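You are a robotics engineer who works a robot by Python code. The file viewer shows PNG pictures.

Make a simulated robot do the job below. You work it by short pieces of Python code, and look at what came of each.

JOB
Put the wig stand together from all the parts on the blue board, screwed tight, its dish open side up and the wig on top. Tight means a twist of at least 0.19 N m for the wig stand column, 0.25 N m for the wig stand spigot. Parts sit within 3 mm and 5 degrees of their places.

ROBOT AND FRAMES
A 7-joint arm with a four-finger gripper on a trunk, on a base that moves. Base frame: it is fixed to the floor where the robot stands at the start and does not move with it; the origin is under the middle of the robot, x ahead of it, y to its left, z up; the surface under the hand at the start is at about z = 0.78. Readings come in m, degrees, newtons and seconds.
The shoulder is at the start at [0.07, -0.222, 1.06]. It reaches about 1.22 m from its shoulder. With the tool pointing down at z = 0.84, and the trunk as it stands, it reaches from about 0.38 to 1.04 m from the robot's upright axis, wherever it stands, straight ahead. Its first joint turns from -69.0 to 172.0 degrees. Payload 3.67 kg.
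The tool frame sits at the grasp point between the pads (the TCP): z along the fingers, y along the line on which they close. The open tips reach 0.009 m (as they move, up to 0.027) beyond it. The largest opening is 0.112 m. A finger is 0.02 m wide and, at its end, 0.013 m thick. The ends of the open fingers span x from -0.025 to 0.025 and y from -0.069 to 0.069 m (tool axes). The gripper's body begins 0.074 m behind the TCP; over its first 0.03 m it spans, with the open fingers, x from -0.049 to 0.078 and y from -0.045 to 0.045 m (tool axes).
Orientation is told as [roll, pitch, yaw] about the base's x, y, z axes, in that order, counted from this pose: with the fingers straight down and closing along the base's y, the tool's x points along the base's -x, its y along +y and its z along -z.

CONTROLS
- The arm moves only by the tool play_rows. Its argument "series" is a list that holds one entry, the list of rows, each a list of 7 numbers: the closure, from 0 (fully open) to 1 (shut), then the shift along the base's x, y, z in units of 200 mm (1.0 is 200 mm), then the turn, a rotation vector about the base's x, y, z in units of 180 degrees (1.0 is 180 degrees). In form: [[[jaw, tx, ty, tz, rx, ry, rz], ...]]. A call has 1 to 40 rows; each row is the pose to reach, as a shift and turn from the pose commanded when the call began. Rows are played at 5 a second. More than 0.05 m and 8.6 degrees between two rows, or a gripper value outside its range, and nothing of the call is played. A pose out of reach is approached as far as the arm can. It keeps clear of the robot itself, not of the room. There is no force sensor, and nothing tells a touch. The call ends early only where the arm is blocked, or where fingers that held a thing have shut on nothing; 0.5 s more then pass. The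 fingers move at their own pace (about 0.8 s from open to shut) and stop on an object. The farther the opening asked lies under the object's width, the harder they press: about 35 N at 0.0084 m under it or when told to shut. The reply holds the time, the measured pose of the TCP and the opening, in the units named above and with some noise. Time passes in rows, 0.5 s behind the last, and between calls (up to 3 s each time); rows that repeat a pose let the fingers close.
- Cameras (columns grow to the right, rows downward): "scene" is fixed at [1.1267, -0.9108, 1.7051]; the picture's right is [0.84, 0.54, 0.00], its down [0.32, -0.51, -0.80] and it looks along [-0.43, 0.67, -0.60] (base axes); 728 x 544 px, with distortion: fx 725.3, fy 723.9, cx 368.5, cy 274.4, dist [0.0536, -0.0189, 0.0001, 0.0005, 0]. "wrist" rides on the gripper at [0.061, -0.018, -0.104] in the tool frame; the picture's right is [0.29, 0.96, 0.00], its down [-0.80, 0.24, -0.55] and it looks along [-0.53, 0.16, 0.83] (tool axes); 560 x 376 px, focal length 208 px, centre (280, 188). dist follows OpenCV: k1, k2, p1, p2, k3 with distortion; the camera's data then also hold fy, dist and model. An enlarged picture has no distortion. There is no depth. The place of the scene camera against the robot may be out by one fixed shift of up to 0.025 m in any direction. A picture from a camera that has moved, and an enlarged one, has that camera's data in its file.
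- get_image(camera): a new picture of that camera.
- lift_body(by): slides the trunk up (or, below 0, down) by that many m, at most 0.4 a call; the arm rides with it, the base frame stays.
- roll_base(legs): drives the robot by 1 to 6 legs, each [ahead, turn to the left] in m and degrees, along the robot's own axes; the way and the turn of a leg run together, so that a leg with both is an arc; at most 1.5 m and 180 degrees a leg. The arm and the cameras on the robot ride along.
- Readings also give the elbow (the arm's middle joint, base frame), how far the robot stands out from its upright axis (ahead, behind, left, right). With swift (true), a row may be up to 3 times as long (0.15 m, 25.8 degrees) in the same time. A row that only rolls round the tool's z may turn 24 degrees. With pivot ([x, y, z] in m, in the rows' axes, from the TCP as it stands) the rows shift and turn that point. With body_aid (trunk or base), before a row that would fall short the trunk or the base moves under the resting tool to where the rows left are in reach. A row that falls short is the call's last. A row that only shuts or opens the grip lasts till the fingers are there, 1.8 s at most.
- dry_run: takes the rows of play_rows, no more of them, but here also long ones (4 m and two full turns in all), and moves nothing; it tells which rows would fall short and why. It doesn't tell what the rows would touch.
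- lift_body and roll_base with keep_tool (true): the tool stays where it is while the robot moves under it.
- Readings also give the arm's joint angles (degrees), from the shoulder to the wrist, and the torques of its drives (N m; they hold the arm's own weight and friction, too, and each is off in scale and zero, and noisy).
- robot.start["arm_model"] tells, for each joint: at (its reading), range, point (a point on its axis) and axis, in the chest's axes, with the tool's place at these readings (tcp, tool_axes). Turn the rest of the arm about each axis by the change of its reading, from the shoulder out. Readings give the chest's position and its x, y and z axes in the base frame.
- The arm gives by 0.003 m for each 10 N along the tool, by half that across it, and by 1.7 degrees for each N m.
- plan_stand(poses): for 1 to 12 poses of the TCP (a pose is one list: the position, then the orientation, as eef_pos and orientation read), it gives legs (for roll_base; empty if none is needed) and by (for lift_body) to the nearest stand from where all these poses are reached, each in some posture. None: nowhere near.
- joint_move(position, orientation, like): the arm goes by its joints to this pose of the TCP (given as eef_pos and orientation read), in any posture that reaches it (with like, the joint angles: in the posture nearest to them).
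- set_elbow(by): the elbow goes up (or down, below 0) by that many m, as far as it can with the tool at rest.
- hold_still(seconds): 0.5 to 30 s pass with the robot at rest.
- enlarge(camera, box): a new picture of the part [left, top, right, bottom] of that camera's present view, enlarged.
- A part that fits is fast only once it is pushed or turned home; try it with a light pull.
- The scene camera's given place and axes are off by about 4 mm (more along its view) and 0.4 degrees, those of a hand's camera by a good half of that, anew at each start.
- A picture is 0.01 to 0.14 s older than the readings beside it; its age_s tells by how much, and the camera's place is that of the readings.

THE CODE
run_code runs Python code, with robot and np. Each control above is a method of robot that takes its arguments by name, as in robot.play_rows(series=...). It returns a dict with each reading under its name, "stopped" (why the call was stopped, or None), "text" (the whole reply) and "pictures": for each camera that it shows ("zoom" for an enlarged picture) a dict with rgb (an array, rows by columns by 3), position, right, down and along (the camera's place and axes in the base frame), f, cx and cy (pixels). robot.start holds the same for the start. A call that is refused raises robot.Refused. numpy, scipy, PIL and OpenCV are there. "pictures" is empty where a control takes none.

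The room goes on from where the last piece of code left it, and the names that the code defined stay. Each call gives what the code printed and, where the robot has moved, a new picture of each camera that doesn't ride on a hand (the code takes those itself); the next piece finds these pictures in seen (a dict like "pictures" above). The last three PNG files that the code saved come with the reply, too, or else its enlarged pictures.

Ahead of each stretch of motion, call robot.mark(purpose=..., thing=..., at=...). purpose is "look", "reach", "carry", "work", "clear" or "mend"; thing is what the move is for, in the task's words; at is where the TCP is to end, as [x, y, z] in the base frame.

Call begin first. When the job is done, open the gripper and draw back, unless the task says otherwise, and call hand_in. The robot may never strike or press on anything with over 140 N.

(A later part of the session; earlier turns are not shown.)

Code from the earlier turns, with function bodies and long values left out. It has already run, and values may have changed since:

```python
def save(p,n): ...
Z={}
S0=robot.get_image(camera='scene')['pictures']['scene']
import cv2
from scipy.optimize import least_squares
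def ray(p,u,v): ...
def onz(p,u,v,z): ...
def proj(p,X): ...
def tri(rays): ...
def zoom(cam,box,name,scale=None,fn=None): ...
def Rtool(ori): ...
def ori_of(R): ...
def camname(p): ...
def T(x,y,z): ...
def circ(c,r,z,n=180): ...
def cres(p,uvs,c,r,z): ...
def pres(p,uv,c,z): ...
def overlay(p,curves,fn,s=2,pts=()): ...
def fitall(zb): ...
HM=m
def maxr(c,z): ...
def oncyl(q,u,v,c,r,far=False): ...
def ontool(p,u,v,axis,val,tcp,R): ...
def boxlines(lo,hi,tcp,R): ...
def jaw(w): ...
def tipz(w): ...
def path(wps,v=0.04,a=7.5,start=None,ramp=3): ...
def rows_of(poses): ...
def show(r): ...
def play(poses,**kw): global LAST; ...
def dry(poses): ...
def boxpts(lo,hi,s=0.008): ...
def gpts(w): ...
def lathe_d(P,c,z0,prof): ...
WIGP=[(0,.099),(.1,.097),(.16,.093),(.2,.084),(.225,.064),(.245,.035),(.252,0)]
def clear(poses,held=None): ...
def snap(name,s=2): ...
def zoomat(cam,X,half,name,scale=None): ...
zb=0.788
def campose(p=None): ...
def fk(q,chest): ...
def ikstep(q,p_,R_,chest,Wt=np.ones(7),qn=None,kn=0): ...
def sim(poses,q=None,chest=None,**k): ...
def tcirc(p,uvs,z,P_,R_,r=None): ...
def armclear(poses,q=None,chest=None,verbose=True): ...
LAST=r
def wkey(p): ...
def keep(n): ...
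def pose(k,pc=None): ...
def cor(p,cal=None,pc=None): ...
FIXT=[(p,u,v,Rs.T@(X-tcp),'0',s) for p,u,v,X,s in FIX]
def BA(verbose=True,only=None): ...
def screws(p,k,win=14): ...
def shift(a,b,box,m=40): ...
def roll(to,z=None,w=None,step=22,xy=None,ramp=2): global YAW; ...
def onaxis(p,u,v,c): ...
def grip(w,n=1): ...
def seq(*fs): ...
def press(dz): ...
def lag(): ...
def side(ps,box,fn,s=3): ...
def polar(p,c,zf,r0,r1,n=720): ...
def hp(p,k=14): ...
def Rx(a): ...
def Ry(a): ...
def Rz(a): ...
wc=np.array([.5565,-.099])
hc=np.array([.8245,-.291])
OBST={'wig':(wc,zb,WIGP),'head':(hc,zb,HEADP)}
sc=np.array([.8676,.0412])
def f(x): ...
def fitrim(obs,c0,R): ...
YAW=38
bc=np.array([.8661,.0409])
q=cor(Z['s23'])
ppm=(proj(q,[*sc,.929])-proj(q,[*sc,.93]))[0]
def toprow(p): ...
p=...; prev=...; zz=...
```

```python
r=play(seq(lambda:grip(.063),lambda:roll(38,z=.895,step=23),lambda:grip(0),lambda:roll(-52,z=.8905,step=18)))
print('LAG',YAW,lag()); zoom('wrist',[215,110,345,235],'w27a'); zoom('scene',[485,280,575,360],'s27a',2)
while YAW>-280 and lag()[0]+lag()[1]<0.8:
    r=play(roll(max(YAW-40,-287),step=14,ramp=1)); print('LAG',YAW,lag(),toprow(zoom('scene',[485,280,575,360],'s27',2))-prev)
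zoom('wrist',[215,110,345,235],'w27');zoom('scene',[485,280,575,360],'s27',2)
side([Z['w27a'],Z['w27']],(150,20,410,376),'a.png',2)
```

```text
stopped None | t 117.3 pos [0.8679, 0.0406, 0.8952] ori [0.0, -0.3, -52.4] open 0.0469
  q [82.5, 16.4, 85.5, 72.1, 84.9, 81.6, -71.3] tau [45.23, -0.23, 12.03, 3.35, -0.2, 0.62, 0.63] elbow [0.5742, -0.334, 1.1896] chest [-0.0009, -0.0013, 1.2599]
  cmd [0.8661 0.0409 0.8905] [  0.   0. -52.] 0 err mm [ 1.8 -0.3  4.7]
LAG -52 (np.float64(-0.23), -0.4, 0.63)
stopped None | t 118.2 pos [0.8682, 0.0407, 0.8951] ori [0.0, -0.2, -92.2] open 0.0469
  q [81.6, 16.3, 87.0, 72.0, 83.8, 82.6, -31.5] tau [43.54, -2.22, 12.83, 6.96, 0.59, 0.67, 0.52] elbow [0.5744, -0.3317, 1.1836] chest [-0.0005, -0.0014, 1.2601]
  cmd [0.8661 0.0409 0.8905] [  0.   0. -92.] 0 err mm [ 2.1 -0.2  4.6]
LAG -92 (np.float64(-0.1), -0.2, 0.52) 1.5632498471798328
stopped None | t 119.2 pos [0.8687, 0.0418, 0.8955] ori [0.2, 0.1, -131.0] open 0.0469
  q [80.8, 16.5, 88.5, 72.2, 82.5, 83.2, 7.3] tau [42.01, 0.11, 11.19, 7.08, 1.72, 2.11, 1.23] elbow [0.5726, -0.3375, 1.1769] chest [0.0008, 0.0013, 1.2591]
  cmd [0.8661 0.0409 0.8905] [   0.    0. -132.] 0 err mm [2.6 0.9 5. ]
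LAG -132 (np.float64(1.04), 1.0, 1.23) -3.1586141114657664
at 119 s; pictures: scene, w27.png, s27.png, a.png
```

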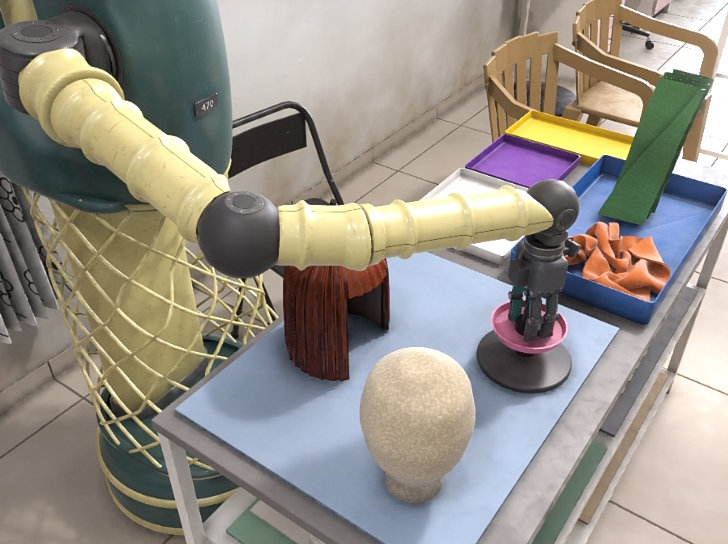

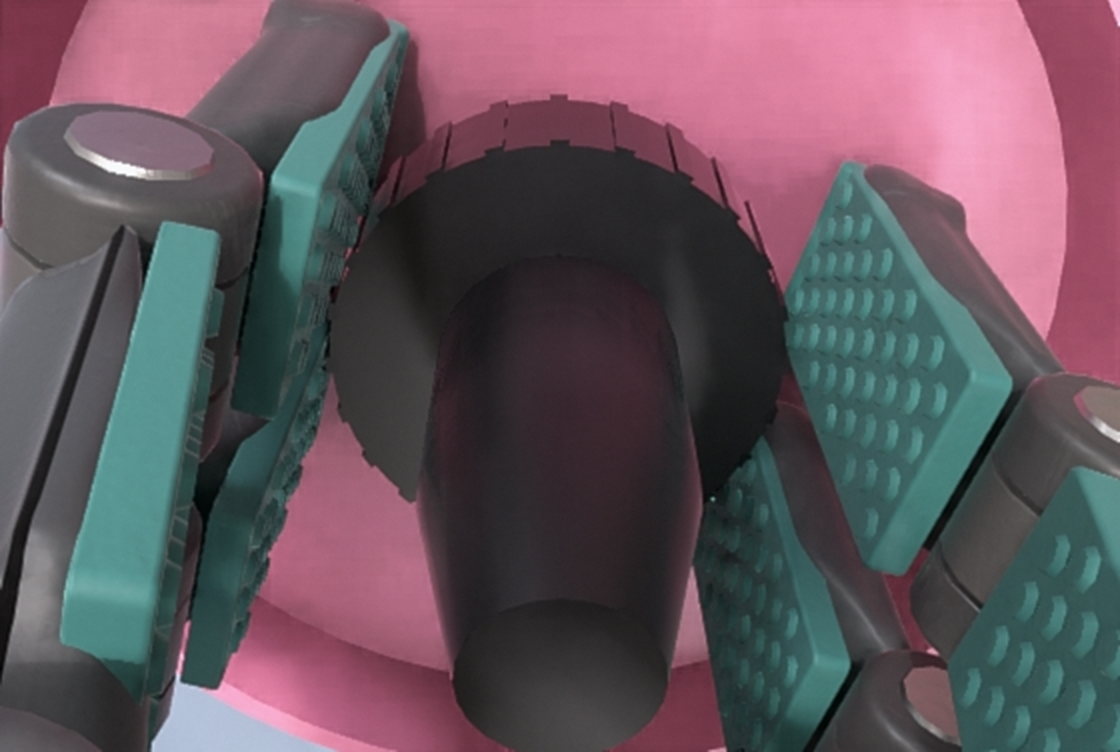

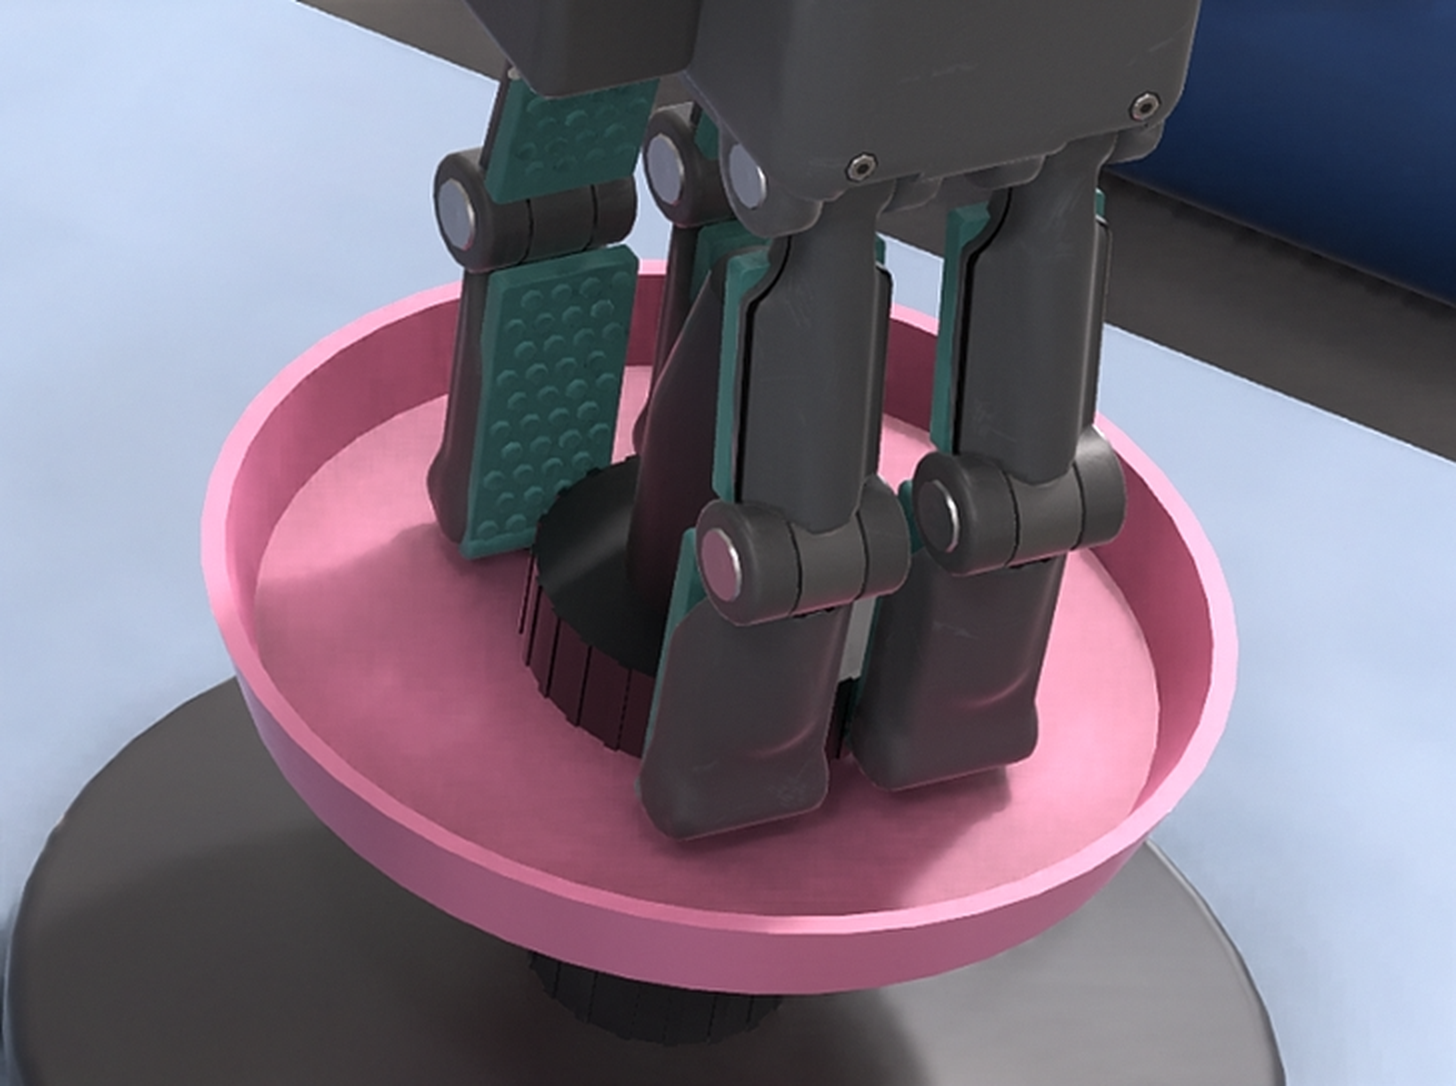

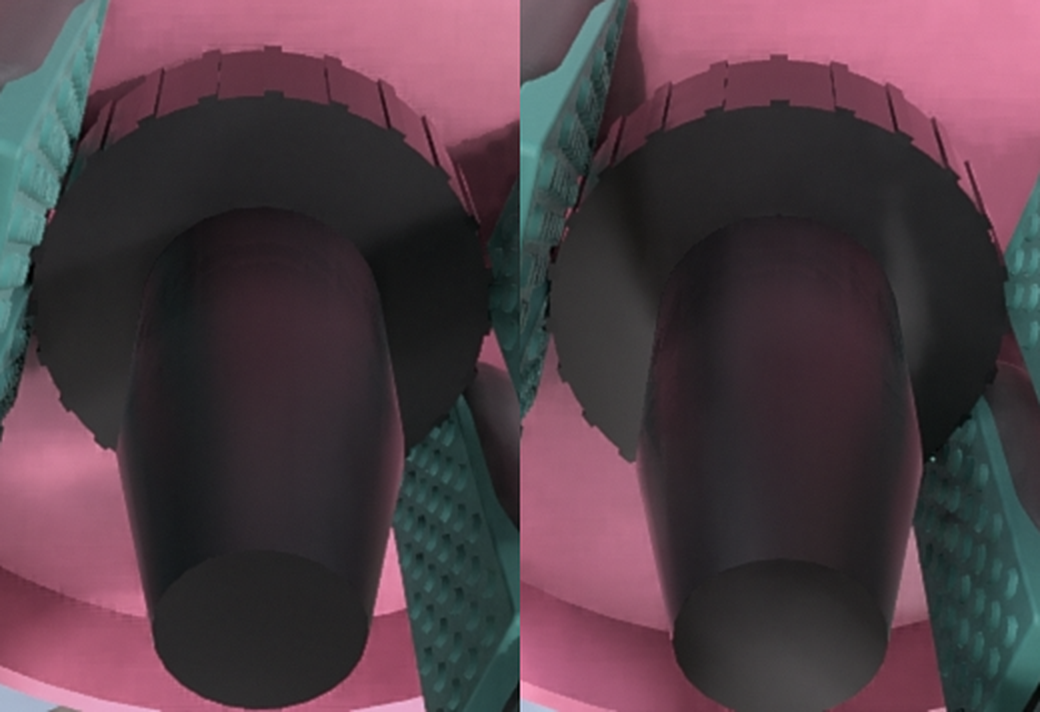

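```python
BA(False)
cntH=max(cv2.findContours(HM,cv2.RETR_EXTERNAL,cv2.CHAIN_APPROX_NONE)[0],key=len)[:,0,:]
SIL=[(Z['w19h'],np.array([(672,450),(690,395),(730,347),(800,297),(880,262),(960,243),(1020,241),(1060,246),(682,490),(740,555),(797,620),(803,660),(810,740),(1118,268)])/2),
(Z['w18h'],np.array([(345,300),(400,212),(480,150),(560,123),(610,120),(660,130),(700,155),(765,197),(850,192),(950,188),(1050,187),(1118,192)])/2),
(Z['head_bot'],np.array([(354,680),(390,775),(470,860),(600,925),(720,944),(860,922),(960,868),(1030,790),(1065,700),(353,600),(1072,640),(356,556),(270,470),(200,375),(155,282),(115,150),(75,10),(1074,608),(1160,547),(1230,480),(1300,375),(1360,235),(1425,85)])/2),
(Z['head_top'],np.array([(145,760),(160,640),(195,505),(240,375),(300,287),(400,203),(520,143),(630,117),(730,111),(850,123),(960,159),(1070,222),(1170,313),(1240,425),(1275,540),(1306,740),(1302,865),(153,870),(190,1000),(1265,1000)])/2)]
RAYS=[ray(cor(p),u,v) for p,uv in SIL for u,v in uv]
def headprof(x):
    rn,hn,r1,h1,r2,h2,r3,h3,r4,h4=x
    return [(-1e-6,0),(0,rn),(hn,rn),(h1,r1),((h1+h2)/2,(r1+r2)/2+.0003),(h2,r2),(h3,r3),(h4,r4),(h4+.012,.03),(h4+.016,0)]
def silres(rays,c,z0,prof,Rm=np.eye(3)):
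    out=[]
    for o,d in rays:
        o=Rm.T@(o-np.r_[c,z0]);d=Rm.T@d
        t0=(np.array([0,0,.1])-o)@d; t=t0+np.linspace(-.16,.16,160); D=lathe_d(o+t[:,None]*d,np.zeros(2),0,prof); t=t[D.argmin()]+np.linspace(-.0025,.0025,50)
        out.append(lathe_d(o+t[:,None]*d,np.zeros(2),0,prof).min())
    return np.array(out)
x0=np.array([.0454,.04,.07,.085,.0815,.145,.072,.195,.055,.217])
s=least_squares(lambda x:np.r_[silres(RAYS,x[:2],.7882,headprof(x[2:])),(x[2:]-x0)*.03],np.r_[hc,x0],diff_step=2e-3,x_scale=.001)
print(s.x,(s.fun*1e3).round(1))
hc=s.x[:2];HEADP=headprof(s.x[2:]);OBST['head']=(hc,zb,HEADP)
q=cor(S0)
for n,(u,v),z in [('board R',(351,819),.788),('board R',(718,1086),.788),('board far',(1238,657),.788),('board far',(952,1086),.788),('table R',(303,840),.78),('table R',(630,1070),.78),('table far',(1040,1075),.78),('table far',(1290,668),.78),('table near',(560,630),.78),('blue tray',(1022,497),.84),('blue tray',(1305,612),.84)]: print(n,onz(q,u/2,v/2,z))
```

```text
[ 0.8257 -0.2924  0.045   0.0392  0.0719  0.0911  0.0825  0.1498  0.0729  0.2024  0.0638  0.2163] [-0.4 -0.4 -0.2 -0.  -0.1 -0.2 -0.4 -0.2  1.2 -0.1 -1.  -0.5  0.4  0.7 -0.4 -0.8 -0.2  0.   0.1  0.5 -0.1 -1.2  0.   0.4  0.3 -0.5  0.5  0.4 -0.
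 -0.3 -0.3 -0.2 -0.2 -0.   0.5  0.3  0.6  0.1 -0.2 -0.4  0.2  0.1  0.1  0.1  0.1 -0.1  0.1 -0.1  0.2 -0.7  0.4  0.3 -0.2  0.4  0.3  0.1  0.  -0.
  0.2 -0.2 -0.4  0.1 -0.8  0.   0.4 -0.7  0.2  0.   0.3 -0.  -0.   0.1  0.2  0.   0.1  0.   0.2  0.3 -0. ]
board R [ 0.4143 -0.3836  0.788 ]
board R [ 0.814  -0.4293  0.788 ]
board far [0.988  0.2195 0.788 ]
board far [ 0.9541 -0.3407  0.788 ]
table R [ 0.3905 -0.4172  0.78  ]
table R [ 0.7504 -0.4481  0.78  ]
table far [ 1.002  -0.2939  0.78  ]
table far [1.0329 0.2398 0.78  ]
table near [ 0.4065 -0.0873  0.78  ]
blue tray [0.7317 0.2859 0.84  ]
blue tray [1.03   0.2518 0.84  ]
at 119 s; pictures: none, as the robot has not moved
```

```python
CM=np.array([[.29,.96,0],[-.8,.24,-.55],[-.53,.16,.83]]).T
CAMP=boxpts((-.016,-.0125,-.024),(.016,.0125,0),.004)@CM.T+[.061,-.018,-.104]
BODY=np.vstack([boxpts((-.028,-.043,-.137),(.028,.043,-.076),.006),boxpts((-.049,-.016,-.12),(-.028,.016,-.084),.006),CAMP]+[circ((0,0),.038,z,24) for z in np.arange(-.14,-.2,-.015)]+[circ((0,0),np.sqrt(.048**2-d*d),-.222+d,24) for d in (-.04,-.02,0,.02,.04)])
def tipz(w): return -0.028+np.sqrt(0.0555**2-(w/2-0.015)**2)
P_,R_=pose('3'); overlay(Z['s3grip'],[],'o.png',pts=(CAMP@R_.T+P_)[::3])
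def Rside(phi,al,up=True):
    f,a=np.radians([phi,al]); z=np.array([np.cos(f)*np.cos(a),np.sin(f)*np.cos(a),-np.sin(a)]); x=np.array([np.cos(f)*np.sin(a),np.sin(f)*np.sin(a),np.cos(a)])*(1 if up else -1)
    return np.stack([x,np.cross(z,x),z],1)
def hd(phi): return np.array([np.cos(np.radians(phi)),np.sin(np.radians(phi)),0])
zb=.7882
STAND2=[(0,.083),(.015,.082),(.026,.018),(.073,.018),(.0731,.06),(.09,.066),(.0901,.025),(.092,.025),(.0921,.013),(.12,.013),(.14,.008),(.1401,0)]
OBST={'wig':(wc,zb,WIGP),'head':(hc,zb,HEADP),'stand':(sc,zb,STAND2)}
for al,ht,d in [(13,.031,.008),(14,.030,.008),(15,.030,.008),(15,.030,.011),(17,.030,.012)]:
    Rh=Rside(65,al); gp=np.r_[hc,zb+ht]-hd(65)*d
    g=gpts(.112)@Rh.T+gp; nb=len(BODY)
    wcl=next(w for w in np.arange(.112,.08,-.0005) if lathe_d(gpts(w)[nb:]@Rh.T+gp,*OBST['head']).min()<0)
    print(al,ht,d,'body-head',lathe_d(g[:nb],*OBST['head']).min().round(4),'fing-head',lathe_d(g[nb:],*OBST['head']).min().round(4),'body-board',(g[:nb,2].min()-zb).round(4),'w',round(wcl,4),'tip-board',((gpts(wcl-.003)[nb:]@Rh.T+gp)[:,2].min()-zb).round(4))
for phi in (50,65):
    Rh=Rside(phi,14); gp=np.r_[hc,zb+.03]-hd(phi)*.008
    A=seq(lambda:grip(.063),lambda:path([((*bc,.965),None,.066),((.77,-.13,1.07),Rside(48+(phi-48)*.3,72),.09),((.69,-.35,1.02),Rside(phi,38),.112),(gp-hd(phi)*.135+[0,0,.05],Rh,.112),(gp-hd(phi)*.085+[0,0,.012],Rh,.112)],v=.045,a=8))
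    clear(A[2:]);Q=armclear(A);print(Q[::3].round(0))
    B=path([(gp,None,None),(gp+[0,0,.05],None,None),(np.r_[sc,.98]-hd(78)*.008,Rside(78,14),None),(np.r_[sc,.91]-hd(78)*.008,None,None)],start=A[-1]);clear(B);Q=armclear(B,Q[-1]);print(Q[::4].round(0))
```

```text
13 0.031 0.008 body-head 0.0072 fing-head 0.0022 body-board 0.0022 w 0.1065 tip-board 0.0036
14 0.03 0.008 body-head 0.0055 fing-head 0.0027 body-board 0.0028 w 0.1055 tip-board 0.0023
15 0.03 0.008 body-head 0.0036 fing-head 0.0027 body-board 0.0044 w 0.106 tip-board 0.0023
15 0.03 0.011 body-head 0.0065 fing-head 0.003 body-board 0.0044 w 0.105 tip-board 0.0022
17 0.03 0.012 body-head 0.0037 fing-head 0.003 body-board 0.0077 w 0.1045 tip-board 0.0019
19 rows; clearance {'wig': (np.float64(79.9), 8), 'head': (np.float64(24.5), 9), 'stand': (np.float64(18.5), 0), 'board': (np.float64(14.8), 18)}
 arm {'wig': (106, 0), 'head': (122, 0), 'stand': (139, 0), 'table': (279, 0)} q [  37.   68.  115.   93.  177.   25. -116.] margin [ 83.  40.  31.  25. -15.  28.  56.] elbow [ 0.22 -0.69  1.09]
[[  81.   17.   88.   73.   83.   83.    8.]
 [  85.   19.   91.   76.   86.   87.   10.]
 [  87.   35.   95.   96.   86.   82.   13.]
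 [  84.   54.   98.  112.   85.   71.    9.]
 [  75.   74.  101.  119.   90.   49.   -7.]
 [  60.   83.  101.  112.  130.   22.  -58.]
 [  36.   72.  116.   96.  179.   26. -116.]]
17 rows; clearance {'wig': (np.float64(105.6), 9), 'head': (np.float64(-78.4), 7), 'stand': (np.float64(5.2), 16), 'board': (np.float64(3.1), 2)}
 arm {'wig': (100, 16), 'head': (-37, 10), 'stand': (134, 16), 'table': (39, 2)} q [ 67.  36.  92.  81. 159.  30. -93.] margin [ 97.  59.  33.  49. -12.  85.  57.] elbow [ 0.48 -0.49  1.09]
[[  38.   66.  114.   93.  176.   24. -115.]
 [  51.   63.  105.   94.  170.   21. -105.]
 [  65.   55.   95.   95.  162.   21.  -93.]
 [  73.   42.   90.   90.  159.   22.  -88.]
 [  67.   36.   92.   81.  159.   30.  -93.]]
19 rows; clearance {'wig': (np.float64(81.3), 7), 'head': (np.float64(19.6), 9), 'stand': (np.float64(18.6), 0), 'board': (np.float64(14.8), 18)}
 arm {'wig': (106, 0), 'head': (122, 0), 'stand': (139, 0), 'table': (279, 0)} q [  45.   63.  110.   81.  166.   46. -109.] margin [83. 40. 36. 29. -3. 29. 63.] elbow [ 0.27 -0.67  1.08]
[[  81.   17.   88.   73.   83.   83.    8.]
 [  85.   19.   91.   77.   86.   86.    9.]
 [  87.   36.   95.   97.   86.   82.    9.]
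 [  83.   55.  100.  111.   88.   70.   -0.]
 [  73.   74.  104.  115.  104.   51.  -28.]
 [  57.   79.  106.  102.  144.   41.  -79.]
 [  45.   67.  111.   81.  167.   48. -108.]]
17 rows; clearance {'wig': (np.float64(110.9), 9), 'head': (np.float64(-78.2), 7), 'stand': (np.float64(5.2), 16), 'board': (np.float64(3.1), 2)}
 arm {'wig': (96, 16), 'head': (-47, 9), 'stand': (134, 16), 'table': (67, 3)} q [ 64.  35.  98.  81. 151.  31. -88.] margin [100.  58.  37.  54.  -2.  70.  64.] elbow [ 0.47 -0.49  1.07]
[[  45.   62.  110.   81.  166.   45. -108.]
 [  52.   60.  107.   85.  162.   39. -100.]
 [  62.   53.  101.   90.  155.   33.  -90.]
 [  68.   42.   96.   88.  151.   28.  -83.]
 [  64.   35.   98.   81.  151.   31.  -88.]]
at 119 s; pictures: o.png
```

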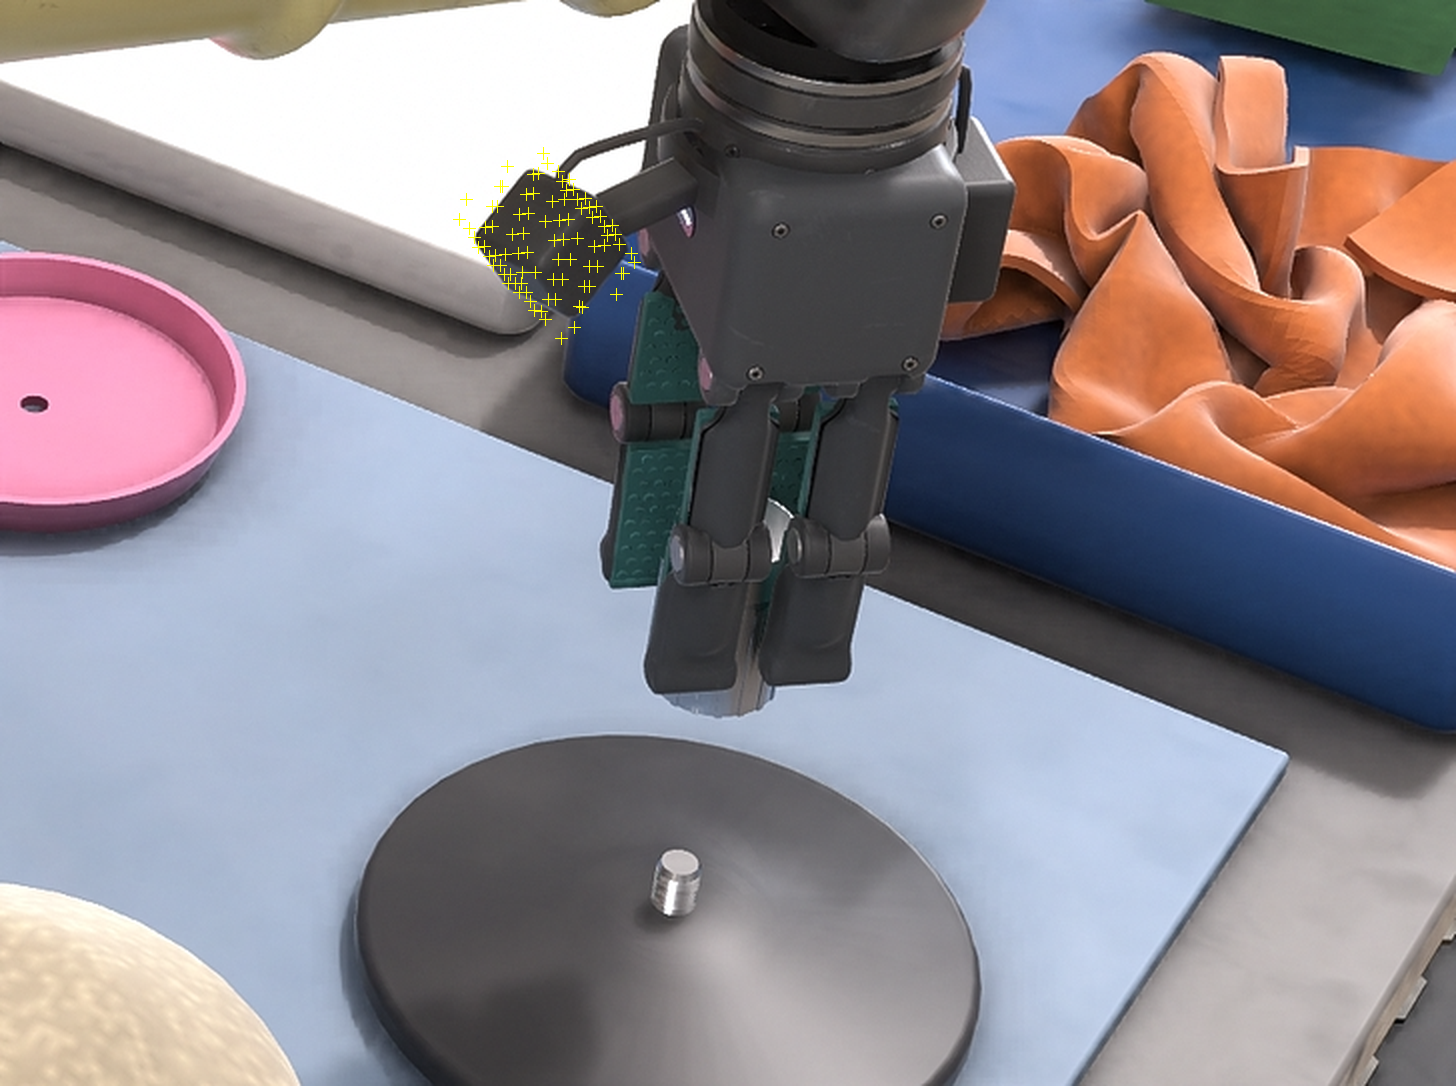

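```python
phi=78
Rh=Rside(phi,14); gp=np.r_[hc,zb+.03]-hd(phi)*.008
A=seq(lambda:grip(.063),lambda:path([((*bc,.965),None,.066),((.765,-.13,1.07),Rside(54,72),.09),((.69,-.36,1.025),Rside(72,38),.112),(gp-hd(phi)*.145+[-.015,0,.06],Rh,.112),(gp-hd(phi)*.085+[0,0,.012],Rh,.112)],v=.045,a=8))
clear(A[2:]);Q=armclear(A);print(Q[::3].round(0))
B=path([(gp,None,None),(gp+[0,0,.05],None,None),(np.r_[sc,.98]-hd(78)*.008,Rside(78,14),None),(np.r_[sc,.91]-hd(78)*.008,None,None)],start=A[-1]);Q=armclear(B,Q[-1]);print(Q[::4].round(0))
r=dry(A+B)
```

```text
20 rows; clearance {'wig': (np.float64(79.5), 7), 'head': (np.float64(20.9), 10), 'stand': (np.float64(18.5), 0), 'board': (np.float64(14.8), 19)}
 arm {'wig': (106, 0), 'head': (122, 0), 'stand': (139, 0), 'table': (279, 0)} q [  51.   57.  109.   68.  160.   65. -108.] margin [83. 40. 38. 30.  3. 29. 64.] elbow [ 0.32 -0.64  1.07]
[[  81.   17.   88.   73.   83.   83.    8.]
 [  85.   19.   91.   76.   86.   86.    9.]
 [  87.   35.   95.   97.   86.   82.    9.]
 [  84.   54.   99.  110.   89.   71.   -1.]
 [  73.   73.  104.  113.  107.   55.  -33.]
 [  60.   77.  107.   99.  142.   52.  -80.]
 [  52.   64.  109.   72.  161.   67. -105.]
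 [  51.   57.  109.   68.  160.   65. -108.]]
 arm {'wig': (95, 16), 'head': (-51, 9), 'stand': (134, 16), 'table': (126, 5)} q [ 62.  35. 100.  81. 148.  32. -86.] margin [102.  58.  39.  58.   4.  51.  64.] elbow [ 0.47 -0.49  1.06]
[[  51.   56.  108.   68.  160.   64. -108.]
 [  55.   56.  107.   77.  158.   56. -101.]
 [  61.   51.  104.   85.  153.   43.  -90.]
 [  67.   41.   99.   86.  149.   33.  -82.]
 [  62.   35.  100.   81.  148.   32.  -86.]]
every row is in reach
at 119 s; pictures: scene
```

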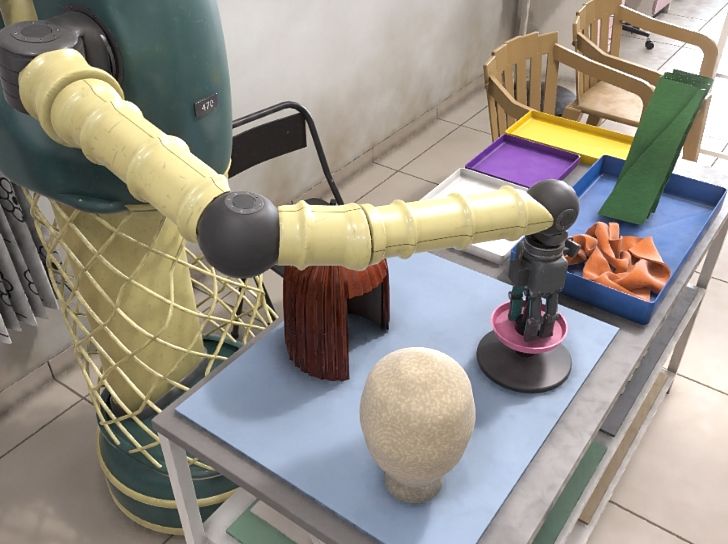

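```python
ch=np.array(LAST['chest position']);Q=armclear(A,verbose=False)
Wp=np.array([fk(q,ch)[2][5] for q in Q]);Ep=np.array([fk(q,ch)[2][3] for q in Q]);print(Wp[10:])
for z in (0,.45,.8): print(z,[onz(cor(Z['w18']),u/2,v/2,z).round(2) for u,v in [(218,375),(0,250),(60,500),(208,430),(120,548)]])
overlay(Z['w18'],[Wp[11:]*[1,1,0],Wp[11:]*[1,1,0]+[0,0,.5],Wp[11:]*[1,1,0]+[0,0,.7]],'a.png')
overlay(Z['w19'],[Wp[11:]*[1,1,0],Wp[11:]*[1,1,0]+[0,0,.5],Ep[8:]*[1,1,0]+[0,0,.0]],'b.png')
```

```text
[[ 0.6806 -0.3081  1.2563]
 [ 0.6625 -0.3676  1.2384]
 [ 0.6475 -0.4272  1.2159]
 [ 0.6373 -0.4879  1.1863]
 [ 0.638  -0.542   1.1475]
 [ 0.6555 -0.5826  1.0979]
 [ 0.6786 -0.612   1.0483]
 [ 0.7041 -0.6351  0.9967]
 [ 0.731  -0.6512  0.9395]
 [ 0.7499 -0.631   0.9047]
 [ 0.758  -0.6064  0.8903]
 [ 0.7617 -0.5936  0.8838]]
0 [array([ 0.3 , -1.49,  0.  ]), array([-0.21, -1.46,  0.  ]), array([ 0.05, -2.45,  0.  ]), array([ 0.35, -1.73,  0.  ]), array([ 0.28, -2.64,  0.  ])]
0.45 [array([ 0.43, -0.96,  0.45]), array([ 0.15, -0.95,  0.45]), array([ 0.29, -1.5 ,  0.45]), array([ 0.46, -1.1 ,  0.45]), array([ 0.42, -1.6 ,  0.45])]
0.8 [array([ 0.54, -0.56,  0.8 ]), array([ 0.43, -0.55,  0.8 ]), array([ 0.48, -0.76,  0.8 ]), array([ 0.54, -0.61,  0.8 ]), array([ 0.53, -0.8 ,  0.8 ])]
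at 119 s; pictures: a.png, b.png
```

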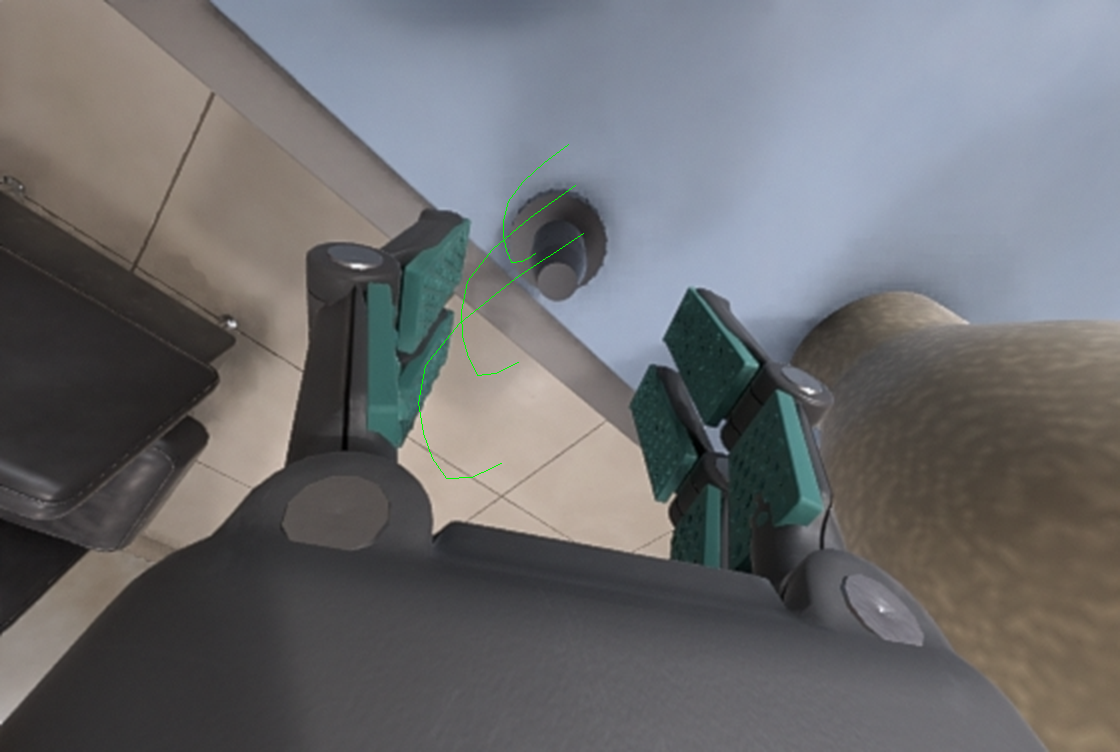

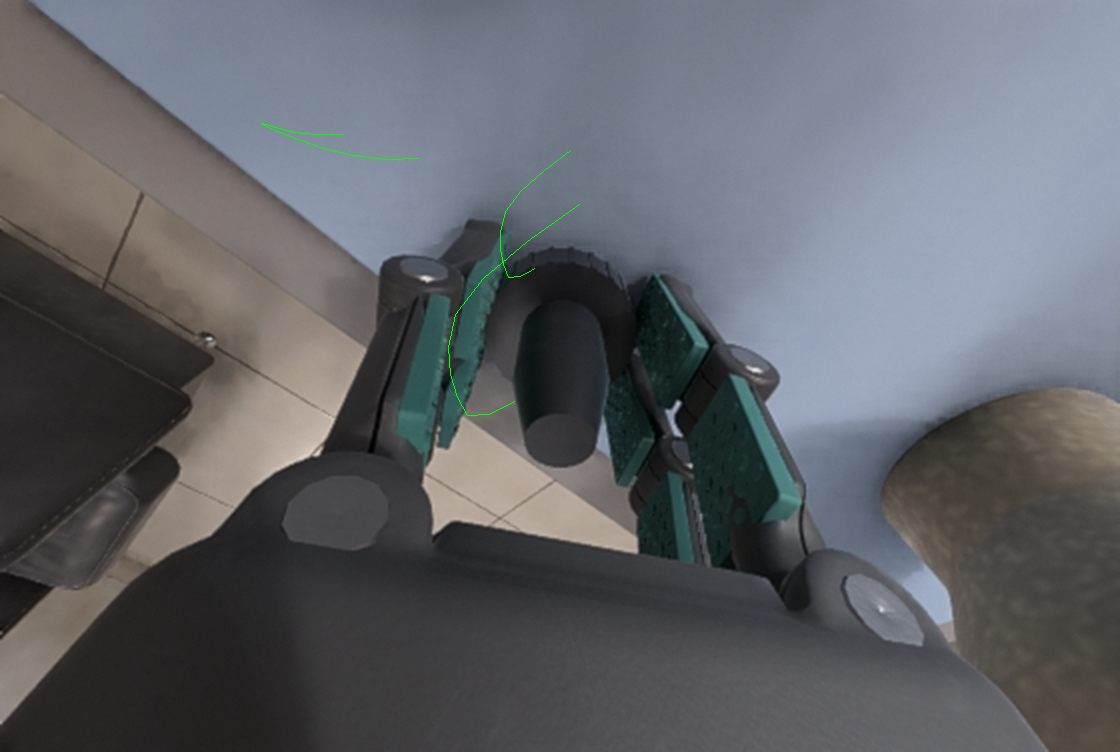

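```python
robot.mark(purpose='clear',thing='wig stand spigot',at=[*bc,.965])
play(A[:1])
robot.mark(purpose='reach',thing='wig stand head',at=gp.tolist())
r=play(A[1:]); keep('28')
snap('w28'); zoom('scene',[330,400,490,540],'s28',2); zoom('scene',[485,280,575,360],'s28st',2)
```

```text
stopped None | t 119.7 pos [0.8671, 0.0386, 0.8908] ori [0.1, -0.1, -132.0] open 0.0627
  q [80.6, 16.5, 88.5, 72.2, 82.7, 83.4, 8.1] tau [50.14, -3.59, 16.25, 6.19, 0.42, 0.04, 0.6] elbow [0.5728, -0.3354, 1.1741] chest [-0.001, 0.0002, 1.259]
  cmd [0.8661 0.0409 0.8905] [   0.    0. -132.] 0.063 err mm [ 1.  -2.3  0.3]
stopped None | t 124.5 pos [0.8061, -0.385, 0.8323] ori [-0.4, 76.1, -102.5] open 0.112
  q [45.8, 55.6, 117.2, 67.6, 154.6, 66.0, -104.4] tau [33.54, 22.11, 15.74, 10.47, 1.82, 0.53, 0.47] elbow [0.3099, -0.6327, 1.0487] chest [0.0006, -0.0001, 1.2609]
  cmd [ 0.8063 -0.3834  0.8302] [   0.   76. -102.] 0.112 err mm [-0.2 -1.6  2.1]
campose [ 0.8072 -0.384   0.8331] [  -0.28   76.26 -102.14] minus cmd [ 0.8 -0.6  2.9]
at 125 s; pictures: scene, w28.png, s28.png, s28st.png
```

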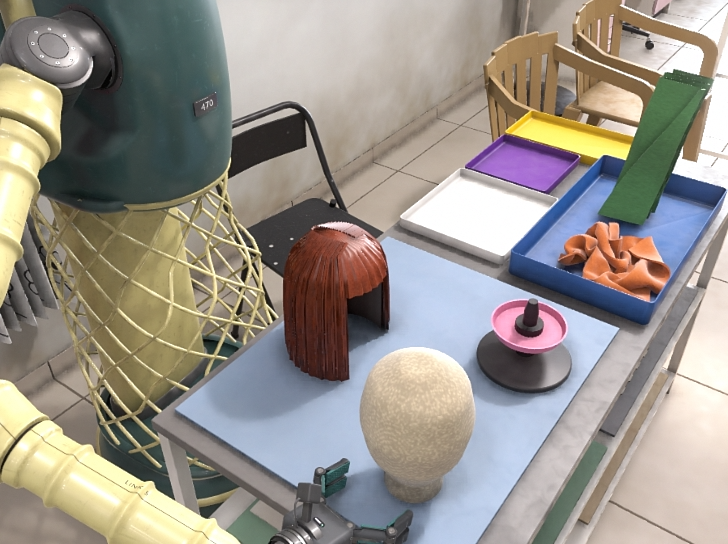

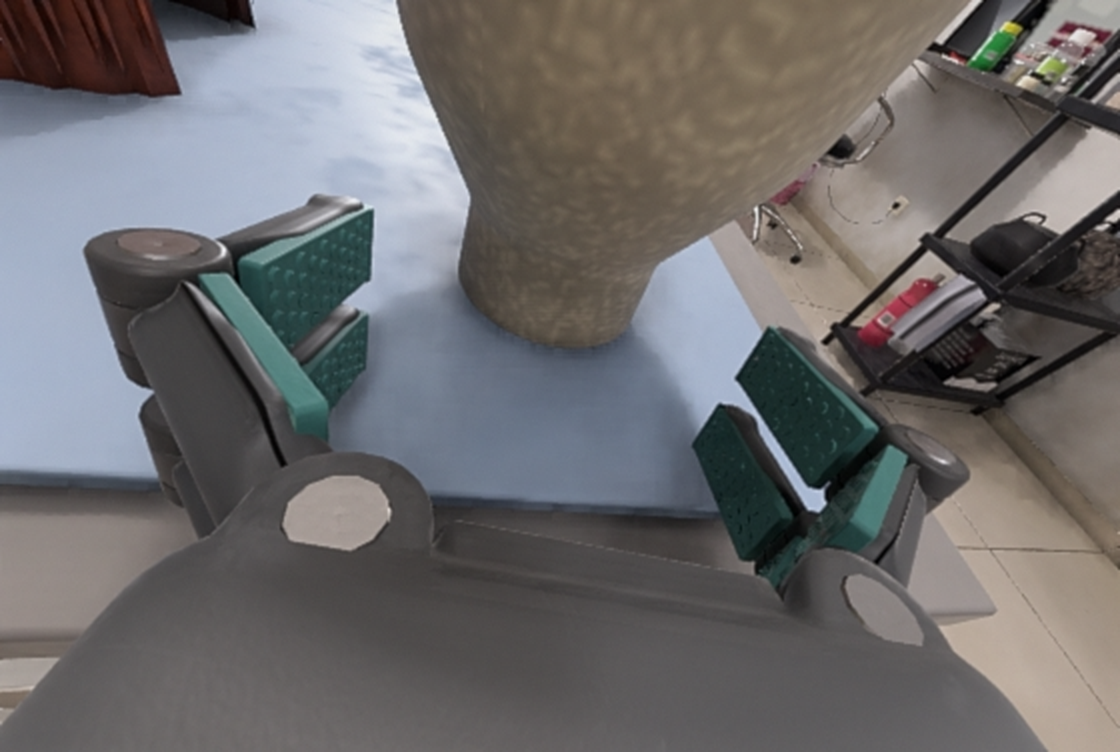

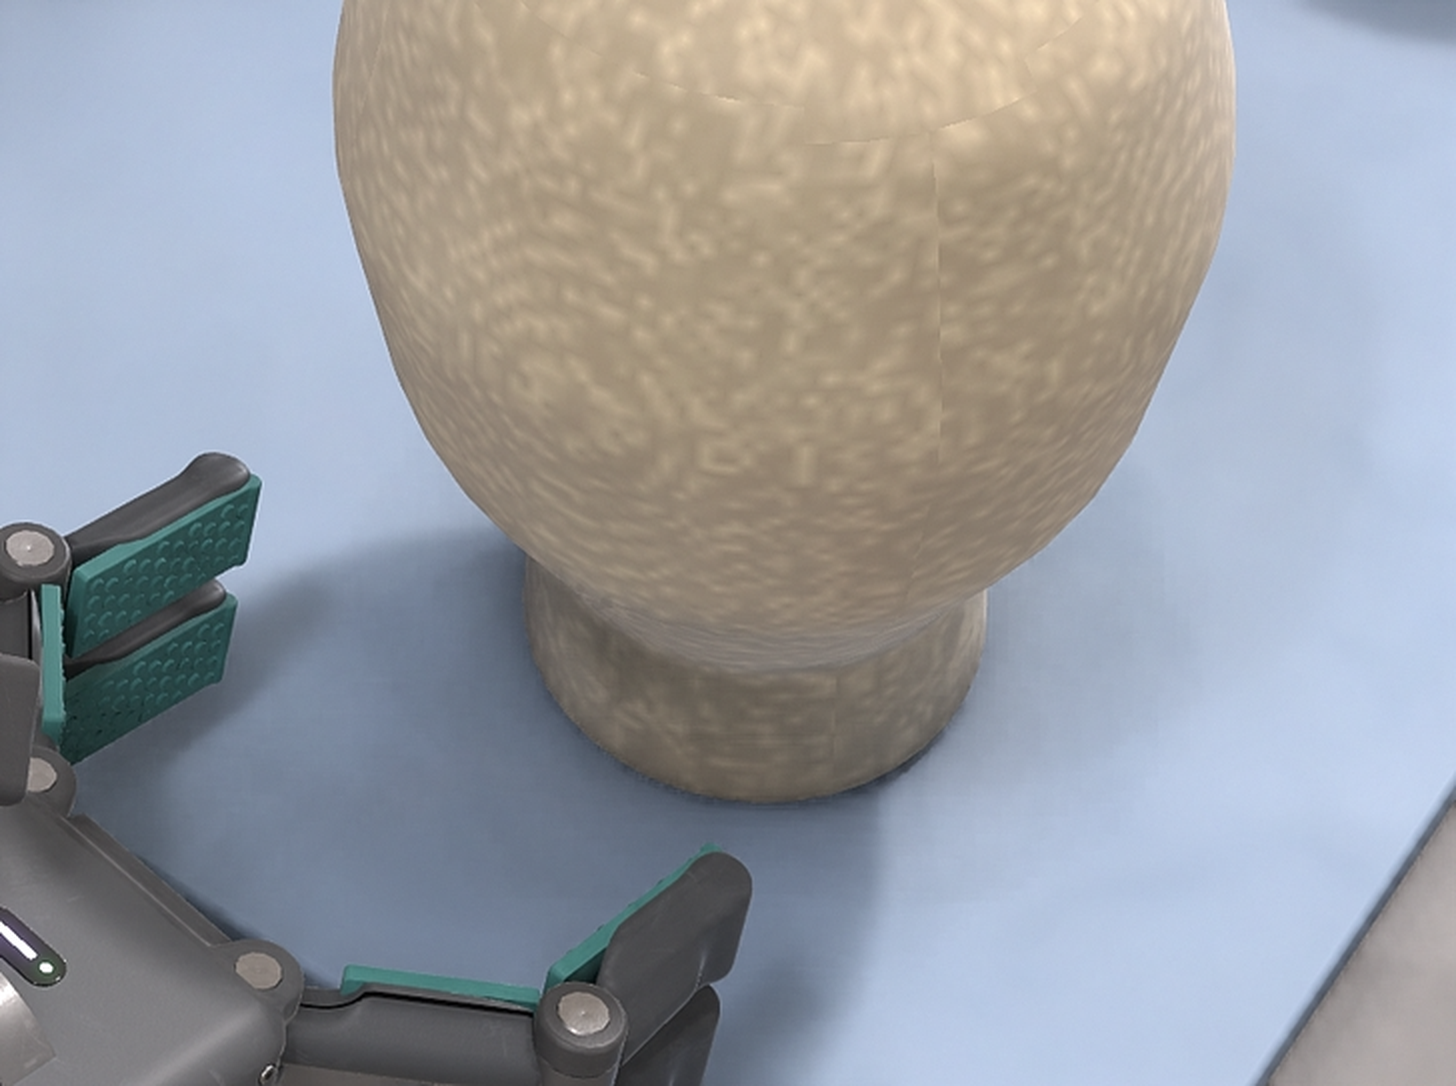

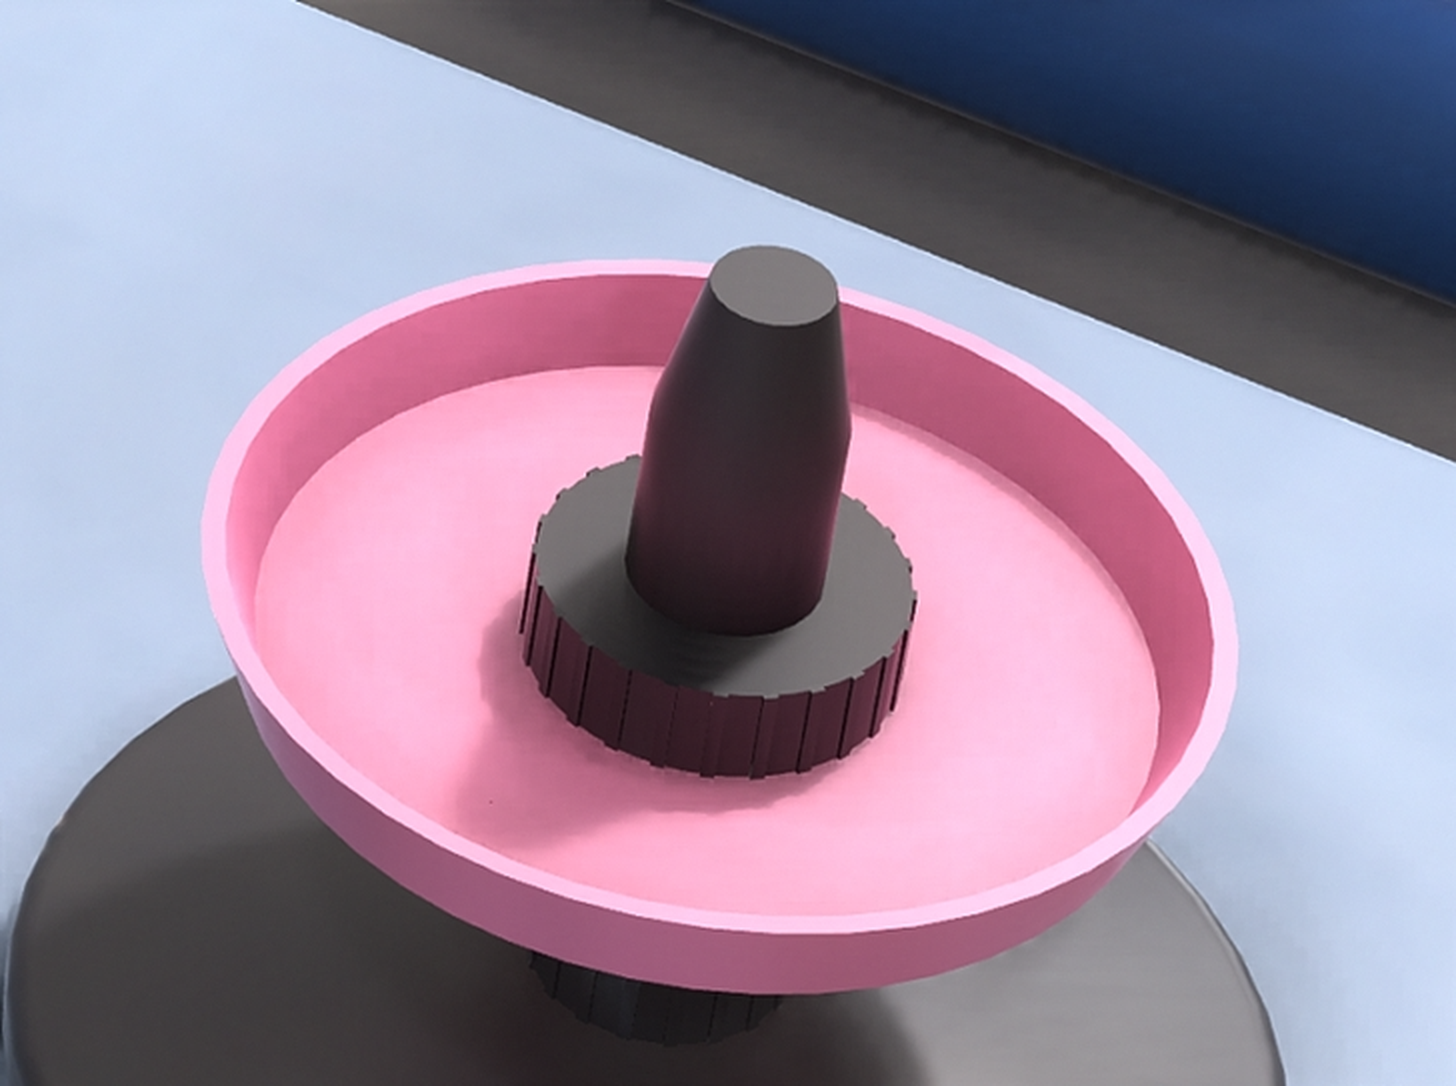

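```python
for (u,v),x in zip([(261,478),(247,563),(238,598),(222,679)],[.025,.005,-.005,-.025]): FIXT.append((Z['s28'],u/2,v/2,np.array([x,-.056,.009]),'28',2))
BA(only=['spigtop'])
print('spigot top',onaxis(Z['s28st'],773/2,285/2,sc))
SIL.append((Z['w28'],np.array([(398,5),(412,65),(440,130),(469,195),(464,235),(459,270),(470,302),(505,332),(560,348),(605,344),(628,328),(642,298),(658,263),(720,228),(800,177),(880,95),(960,10)])/2))
RAYS=[ray(cor(p),u,v) for p,uv in SIL[2:] for u,v in uv]
x0=np.array([0.045,0.0392,0.0719,0.0911,0.0825,0.1498,0.0729,0.2024,0.0638,0.2163])
s=least_squares(lambda x:np.r_[silres(RAYS,x[:2],x[2],headprof(x[3:])),(x[3:]-x0)*.03,(x[2]-.7882)*.3],np.r_[hc,.7882,x0],diff_step=1e-3,x_scale=.001)
print(s.x,(s.fun*1e3).round(1))
print(silres(RAYS[-17:],hc,.7882,HEADP).round(4))
```

```text
cost 30.6 137
scene [  8.2  -2.8 -22.1] [-0.42  0.02  0.22]
wrist [ 0.1 -2.2  2. ] [-0.11 -0.02 -0.1 ]
spigtop [ 0.6357 -0.3635  0.8505] sd [0.5 0.5 0.8] [[-0.3, 0.2], [0.2, -0.0], [0.1, -0.3]]
pose 21 [0.867  0.0407 0.9039] [-0.04 -0.24 37.98] -read [ 0.5 -0.4 -0.2] -cmd [ 0.9 -0.2  1.9]
pose 22 [0.8684 0.0409 0.9001] [-0.19 -0.24 38.06] -read [-0.6 -0.3 -0.2] -cmd [2.3 0.  5.1]
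pose 23 [0.868  0.041  0.8985] [-0.08 -0.17 73.22] -read [ 0.1 -0.6  0.2] -cmd [1.9 0.1 3.5]
pose 28 [ 0.8065 -0.3854  0.8321] [  -0.19   76.26 -102.03] -read [ 0.4 -0.4 -0.2] -cmd [ 0.2 -2.   1.9]
spigot top [0.8671 0.041  0.9283]
[ 0.8252 -0.2915  0.7893  0.0452  0.0413  0.0715  0.0892  0.0825  0.1486  0.0728  0.2013  0.064   0.2149] [ 0.5  0.6  0.3  0.1  0.1  0.1  0.1  0.1  0.3  0.1  0.4 -0.2 -0.2 -0.3  0.3  0.2  0.2  0.3  0.1 -0.   0.3 -0.   0.2 -0.7  0.4  0.3 -0.2  0.4  0.2
  0.1  0.   0.   0.2 -0.2 -0.4  0.1 -0.7  0.1  0.4 -0.7  0.2  0.1  0.3 -0.6  0.4  0.2 -0.4 -0.5 -0.3 -0.4 -0.2 -0.6 -0.4  0.8 -0.2 -1.3 -0.3 -0.
 -0.  -0.2  0.   0.1 -0.  -0.1 -0.  -0.  -0.  -0.   0.  -0.   0.3]
[-0.0004  0.0005 -0.0001 -0.0013  0.0002  0.0004 -0.0007 -0.0008 -0.0015 -0.0012  0.0002 -0.0008 -0.0031 -0.0016 -0.0011 -0.001  -0.0011]
at 125 s; pictures: none, as the robot has not moved
```

```python
hc=s.x[:2];hz0=s.x[2];HX=s.x[3:].copy();HEADP=headprof(HX);OBST['head']=(hc,hz0,HEADP)
OFF=np.array([.0004,-.0015,.0016])
gp=np.r_[hc,.8183]-hd(phi)*.007
A=path([(gp-OFF-hd(phi)*.04+[0,0,.002],None,None),(gp-OFF,None,None)],v=.018)
r=play(A); keep('29')
snap('w29'); zoom('scene',[330,400,490,540],'s29',2)
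```

```text
stopped None | t 126.2 pos [0.8239, -0.297, 0.816] ori [-0.7, 76.2, -102.5] open 0.112
  q [46.4, 51.1, 115.7, 70.6, 152.4, 58.9, -102.3] tau [35.04, 17.87, 16.52, 11.66, 1.72, 0.45, 0.67] elbow [0.3351, -0.6017, 1.0299] chest [0.0006, 0.0001, 1.2609]
  cmd [ 0.8234 -0.2969  0.8167] [   0.   76. -102.] 0.112 err mm [ 0.5 -0.1 -0.7]
campose [ 0.8252 -0.2976  0.8183] [  -0.64   76.31 -102.39] minus cmd [ 1.8 -0.7  1.6]
at 126 s; pictures: scene, w29.png, s29.png
```

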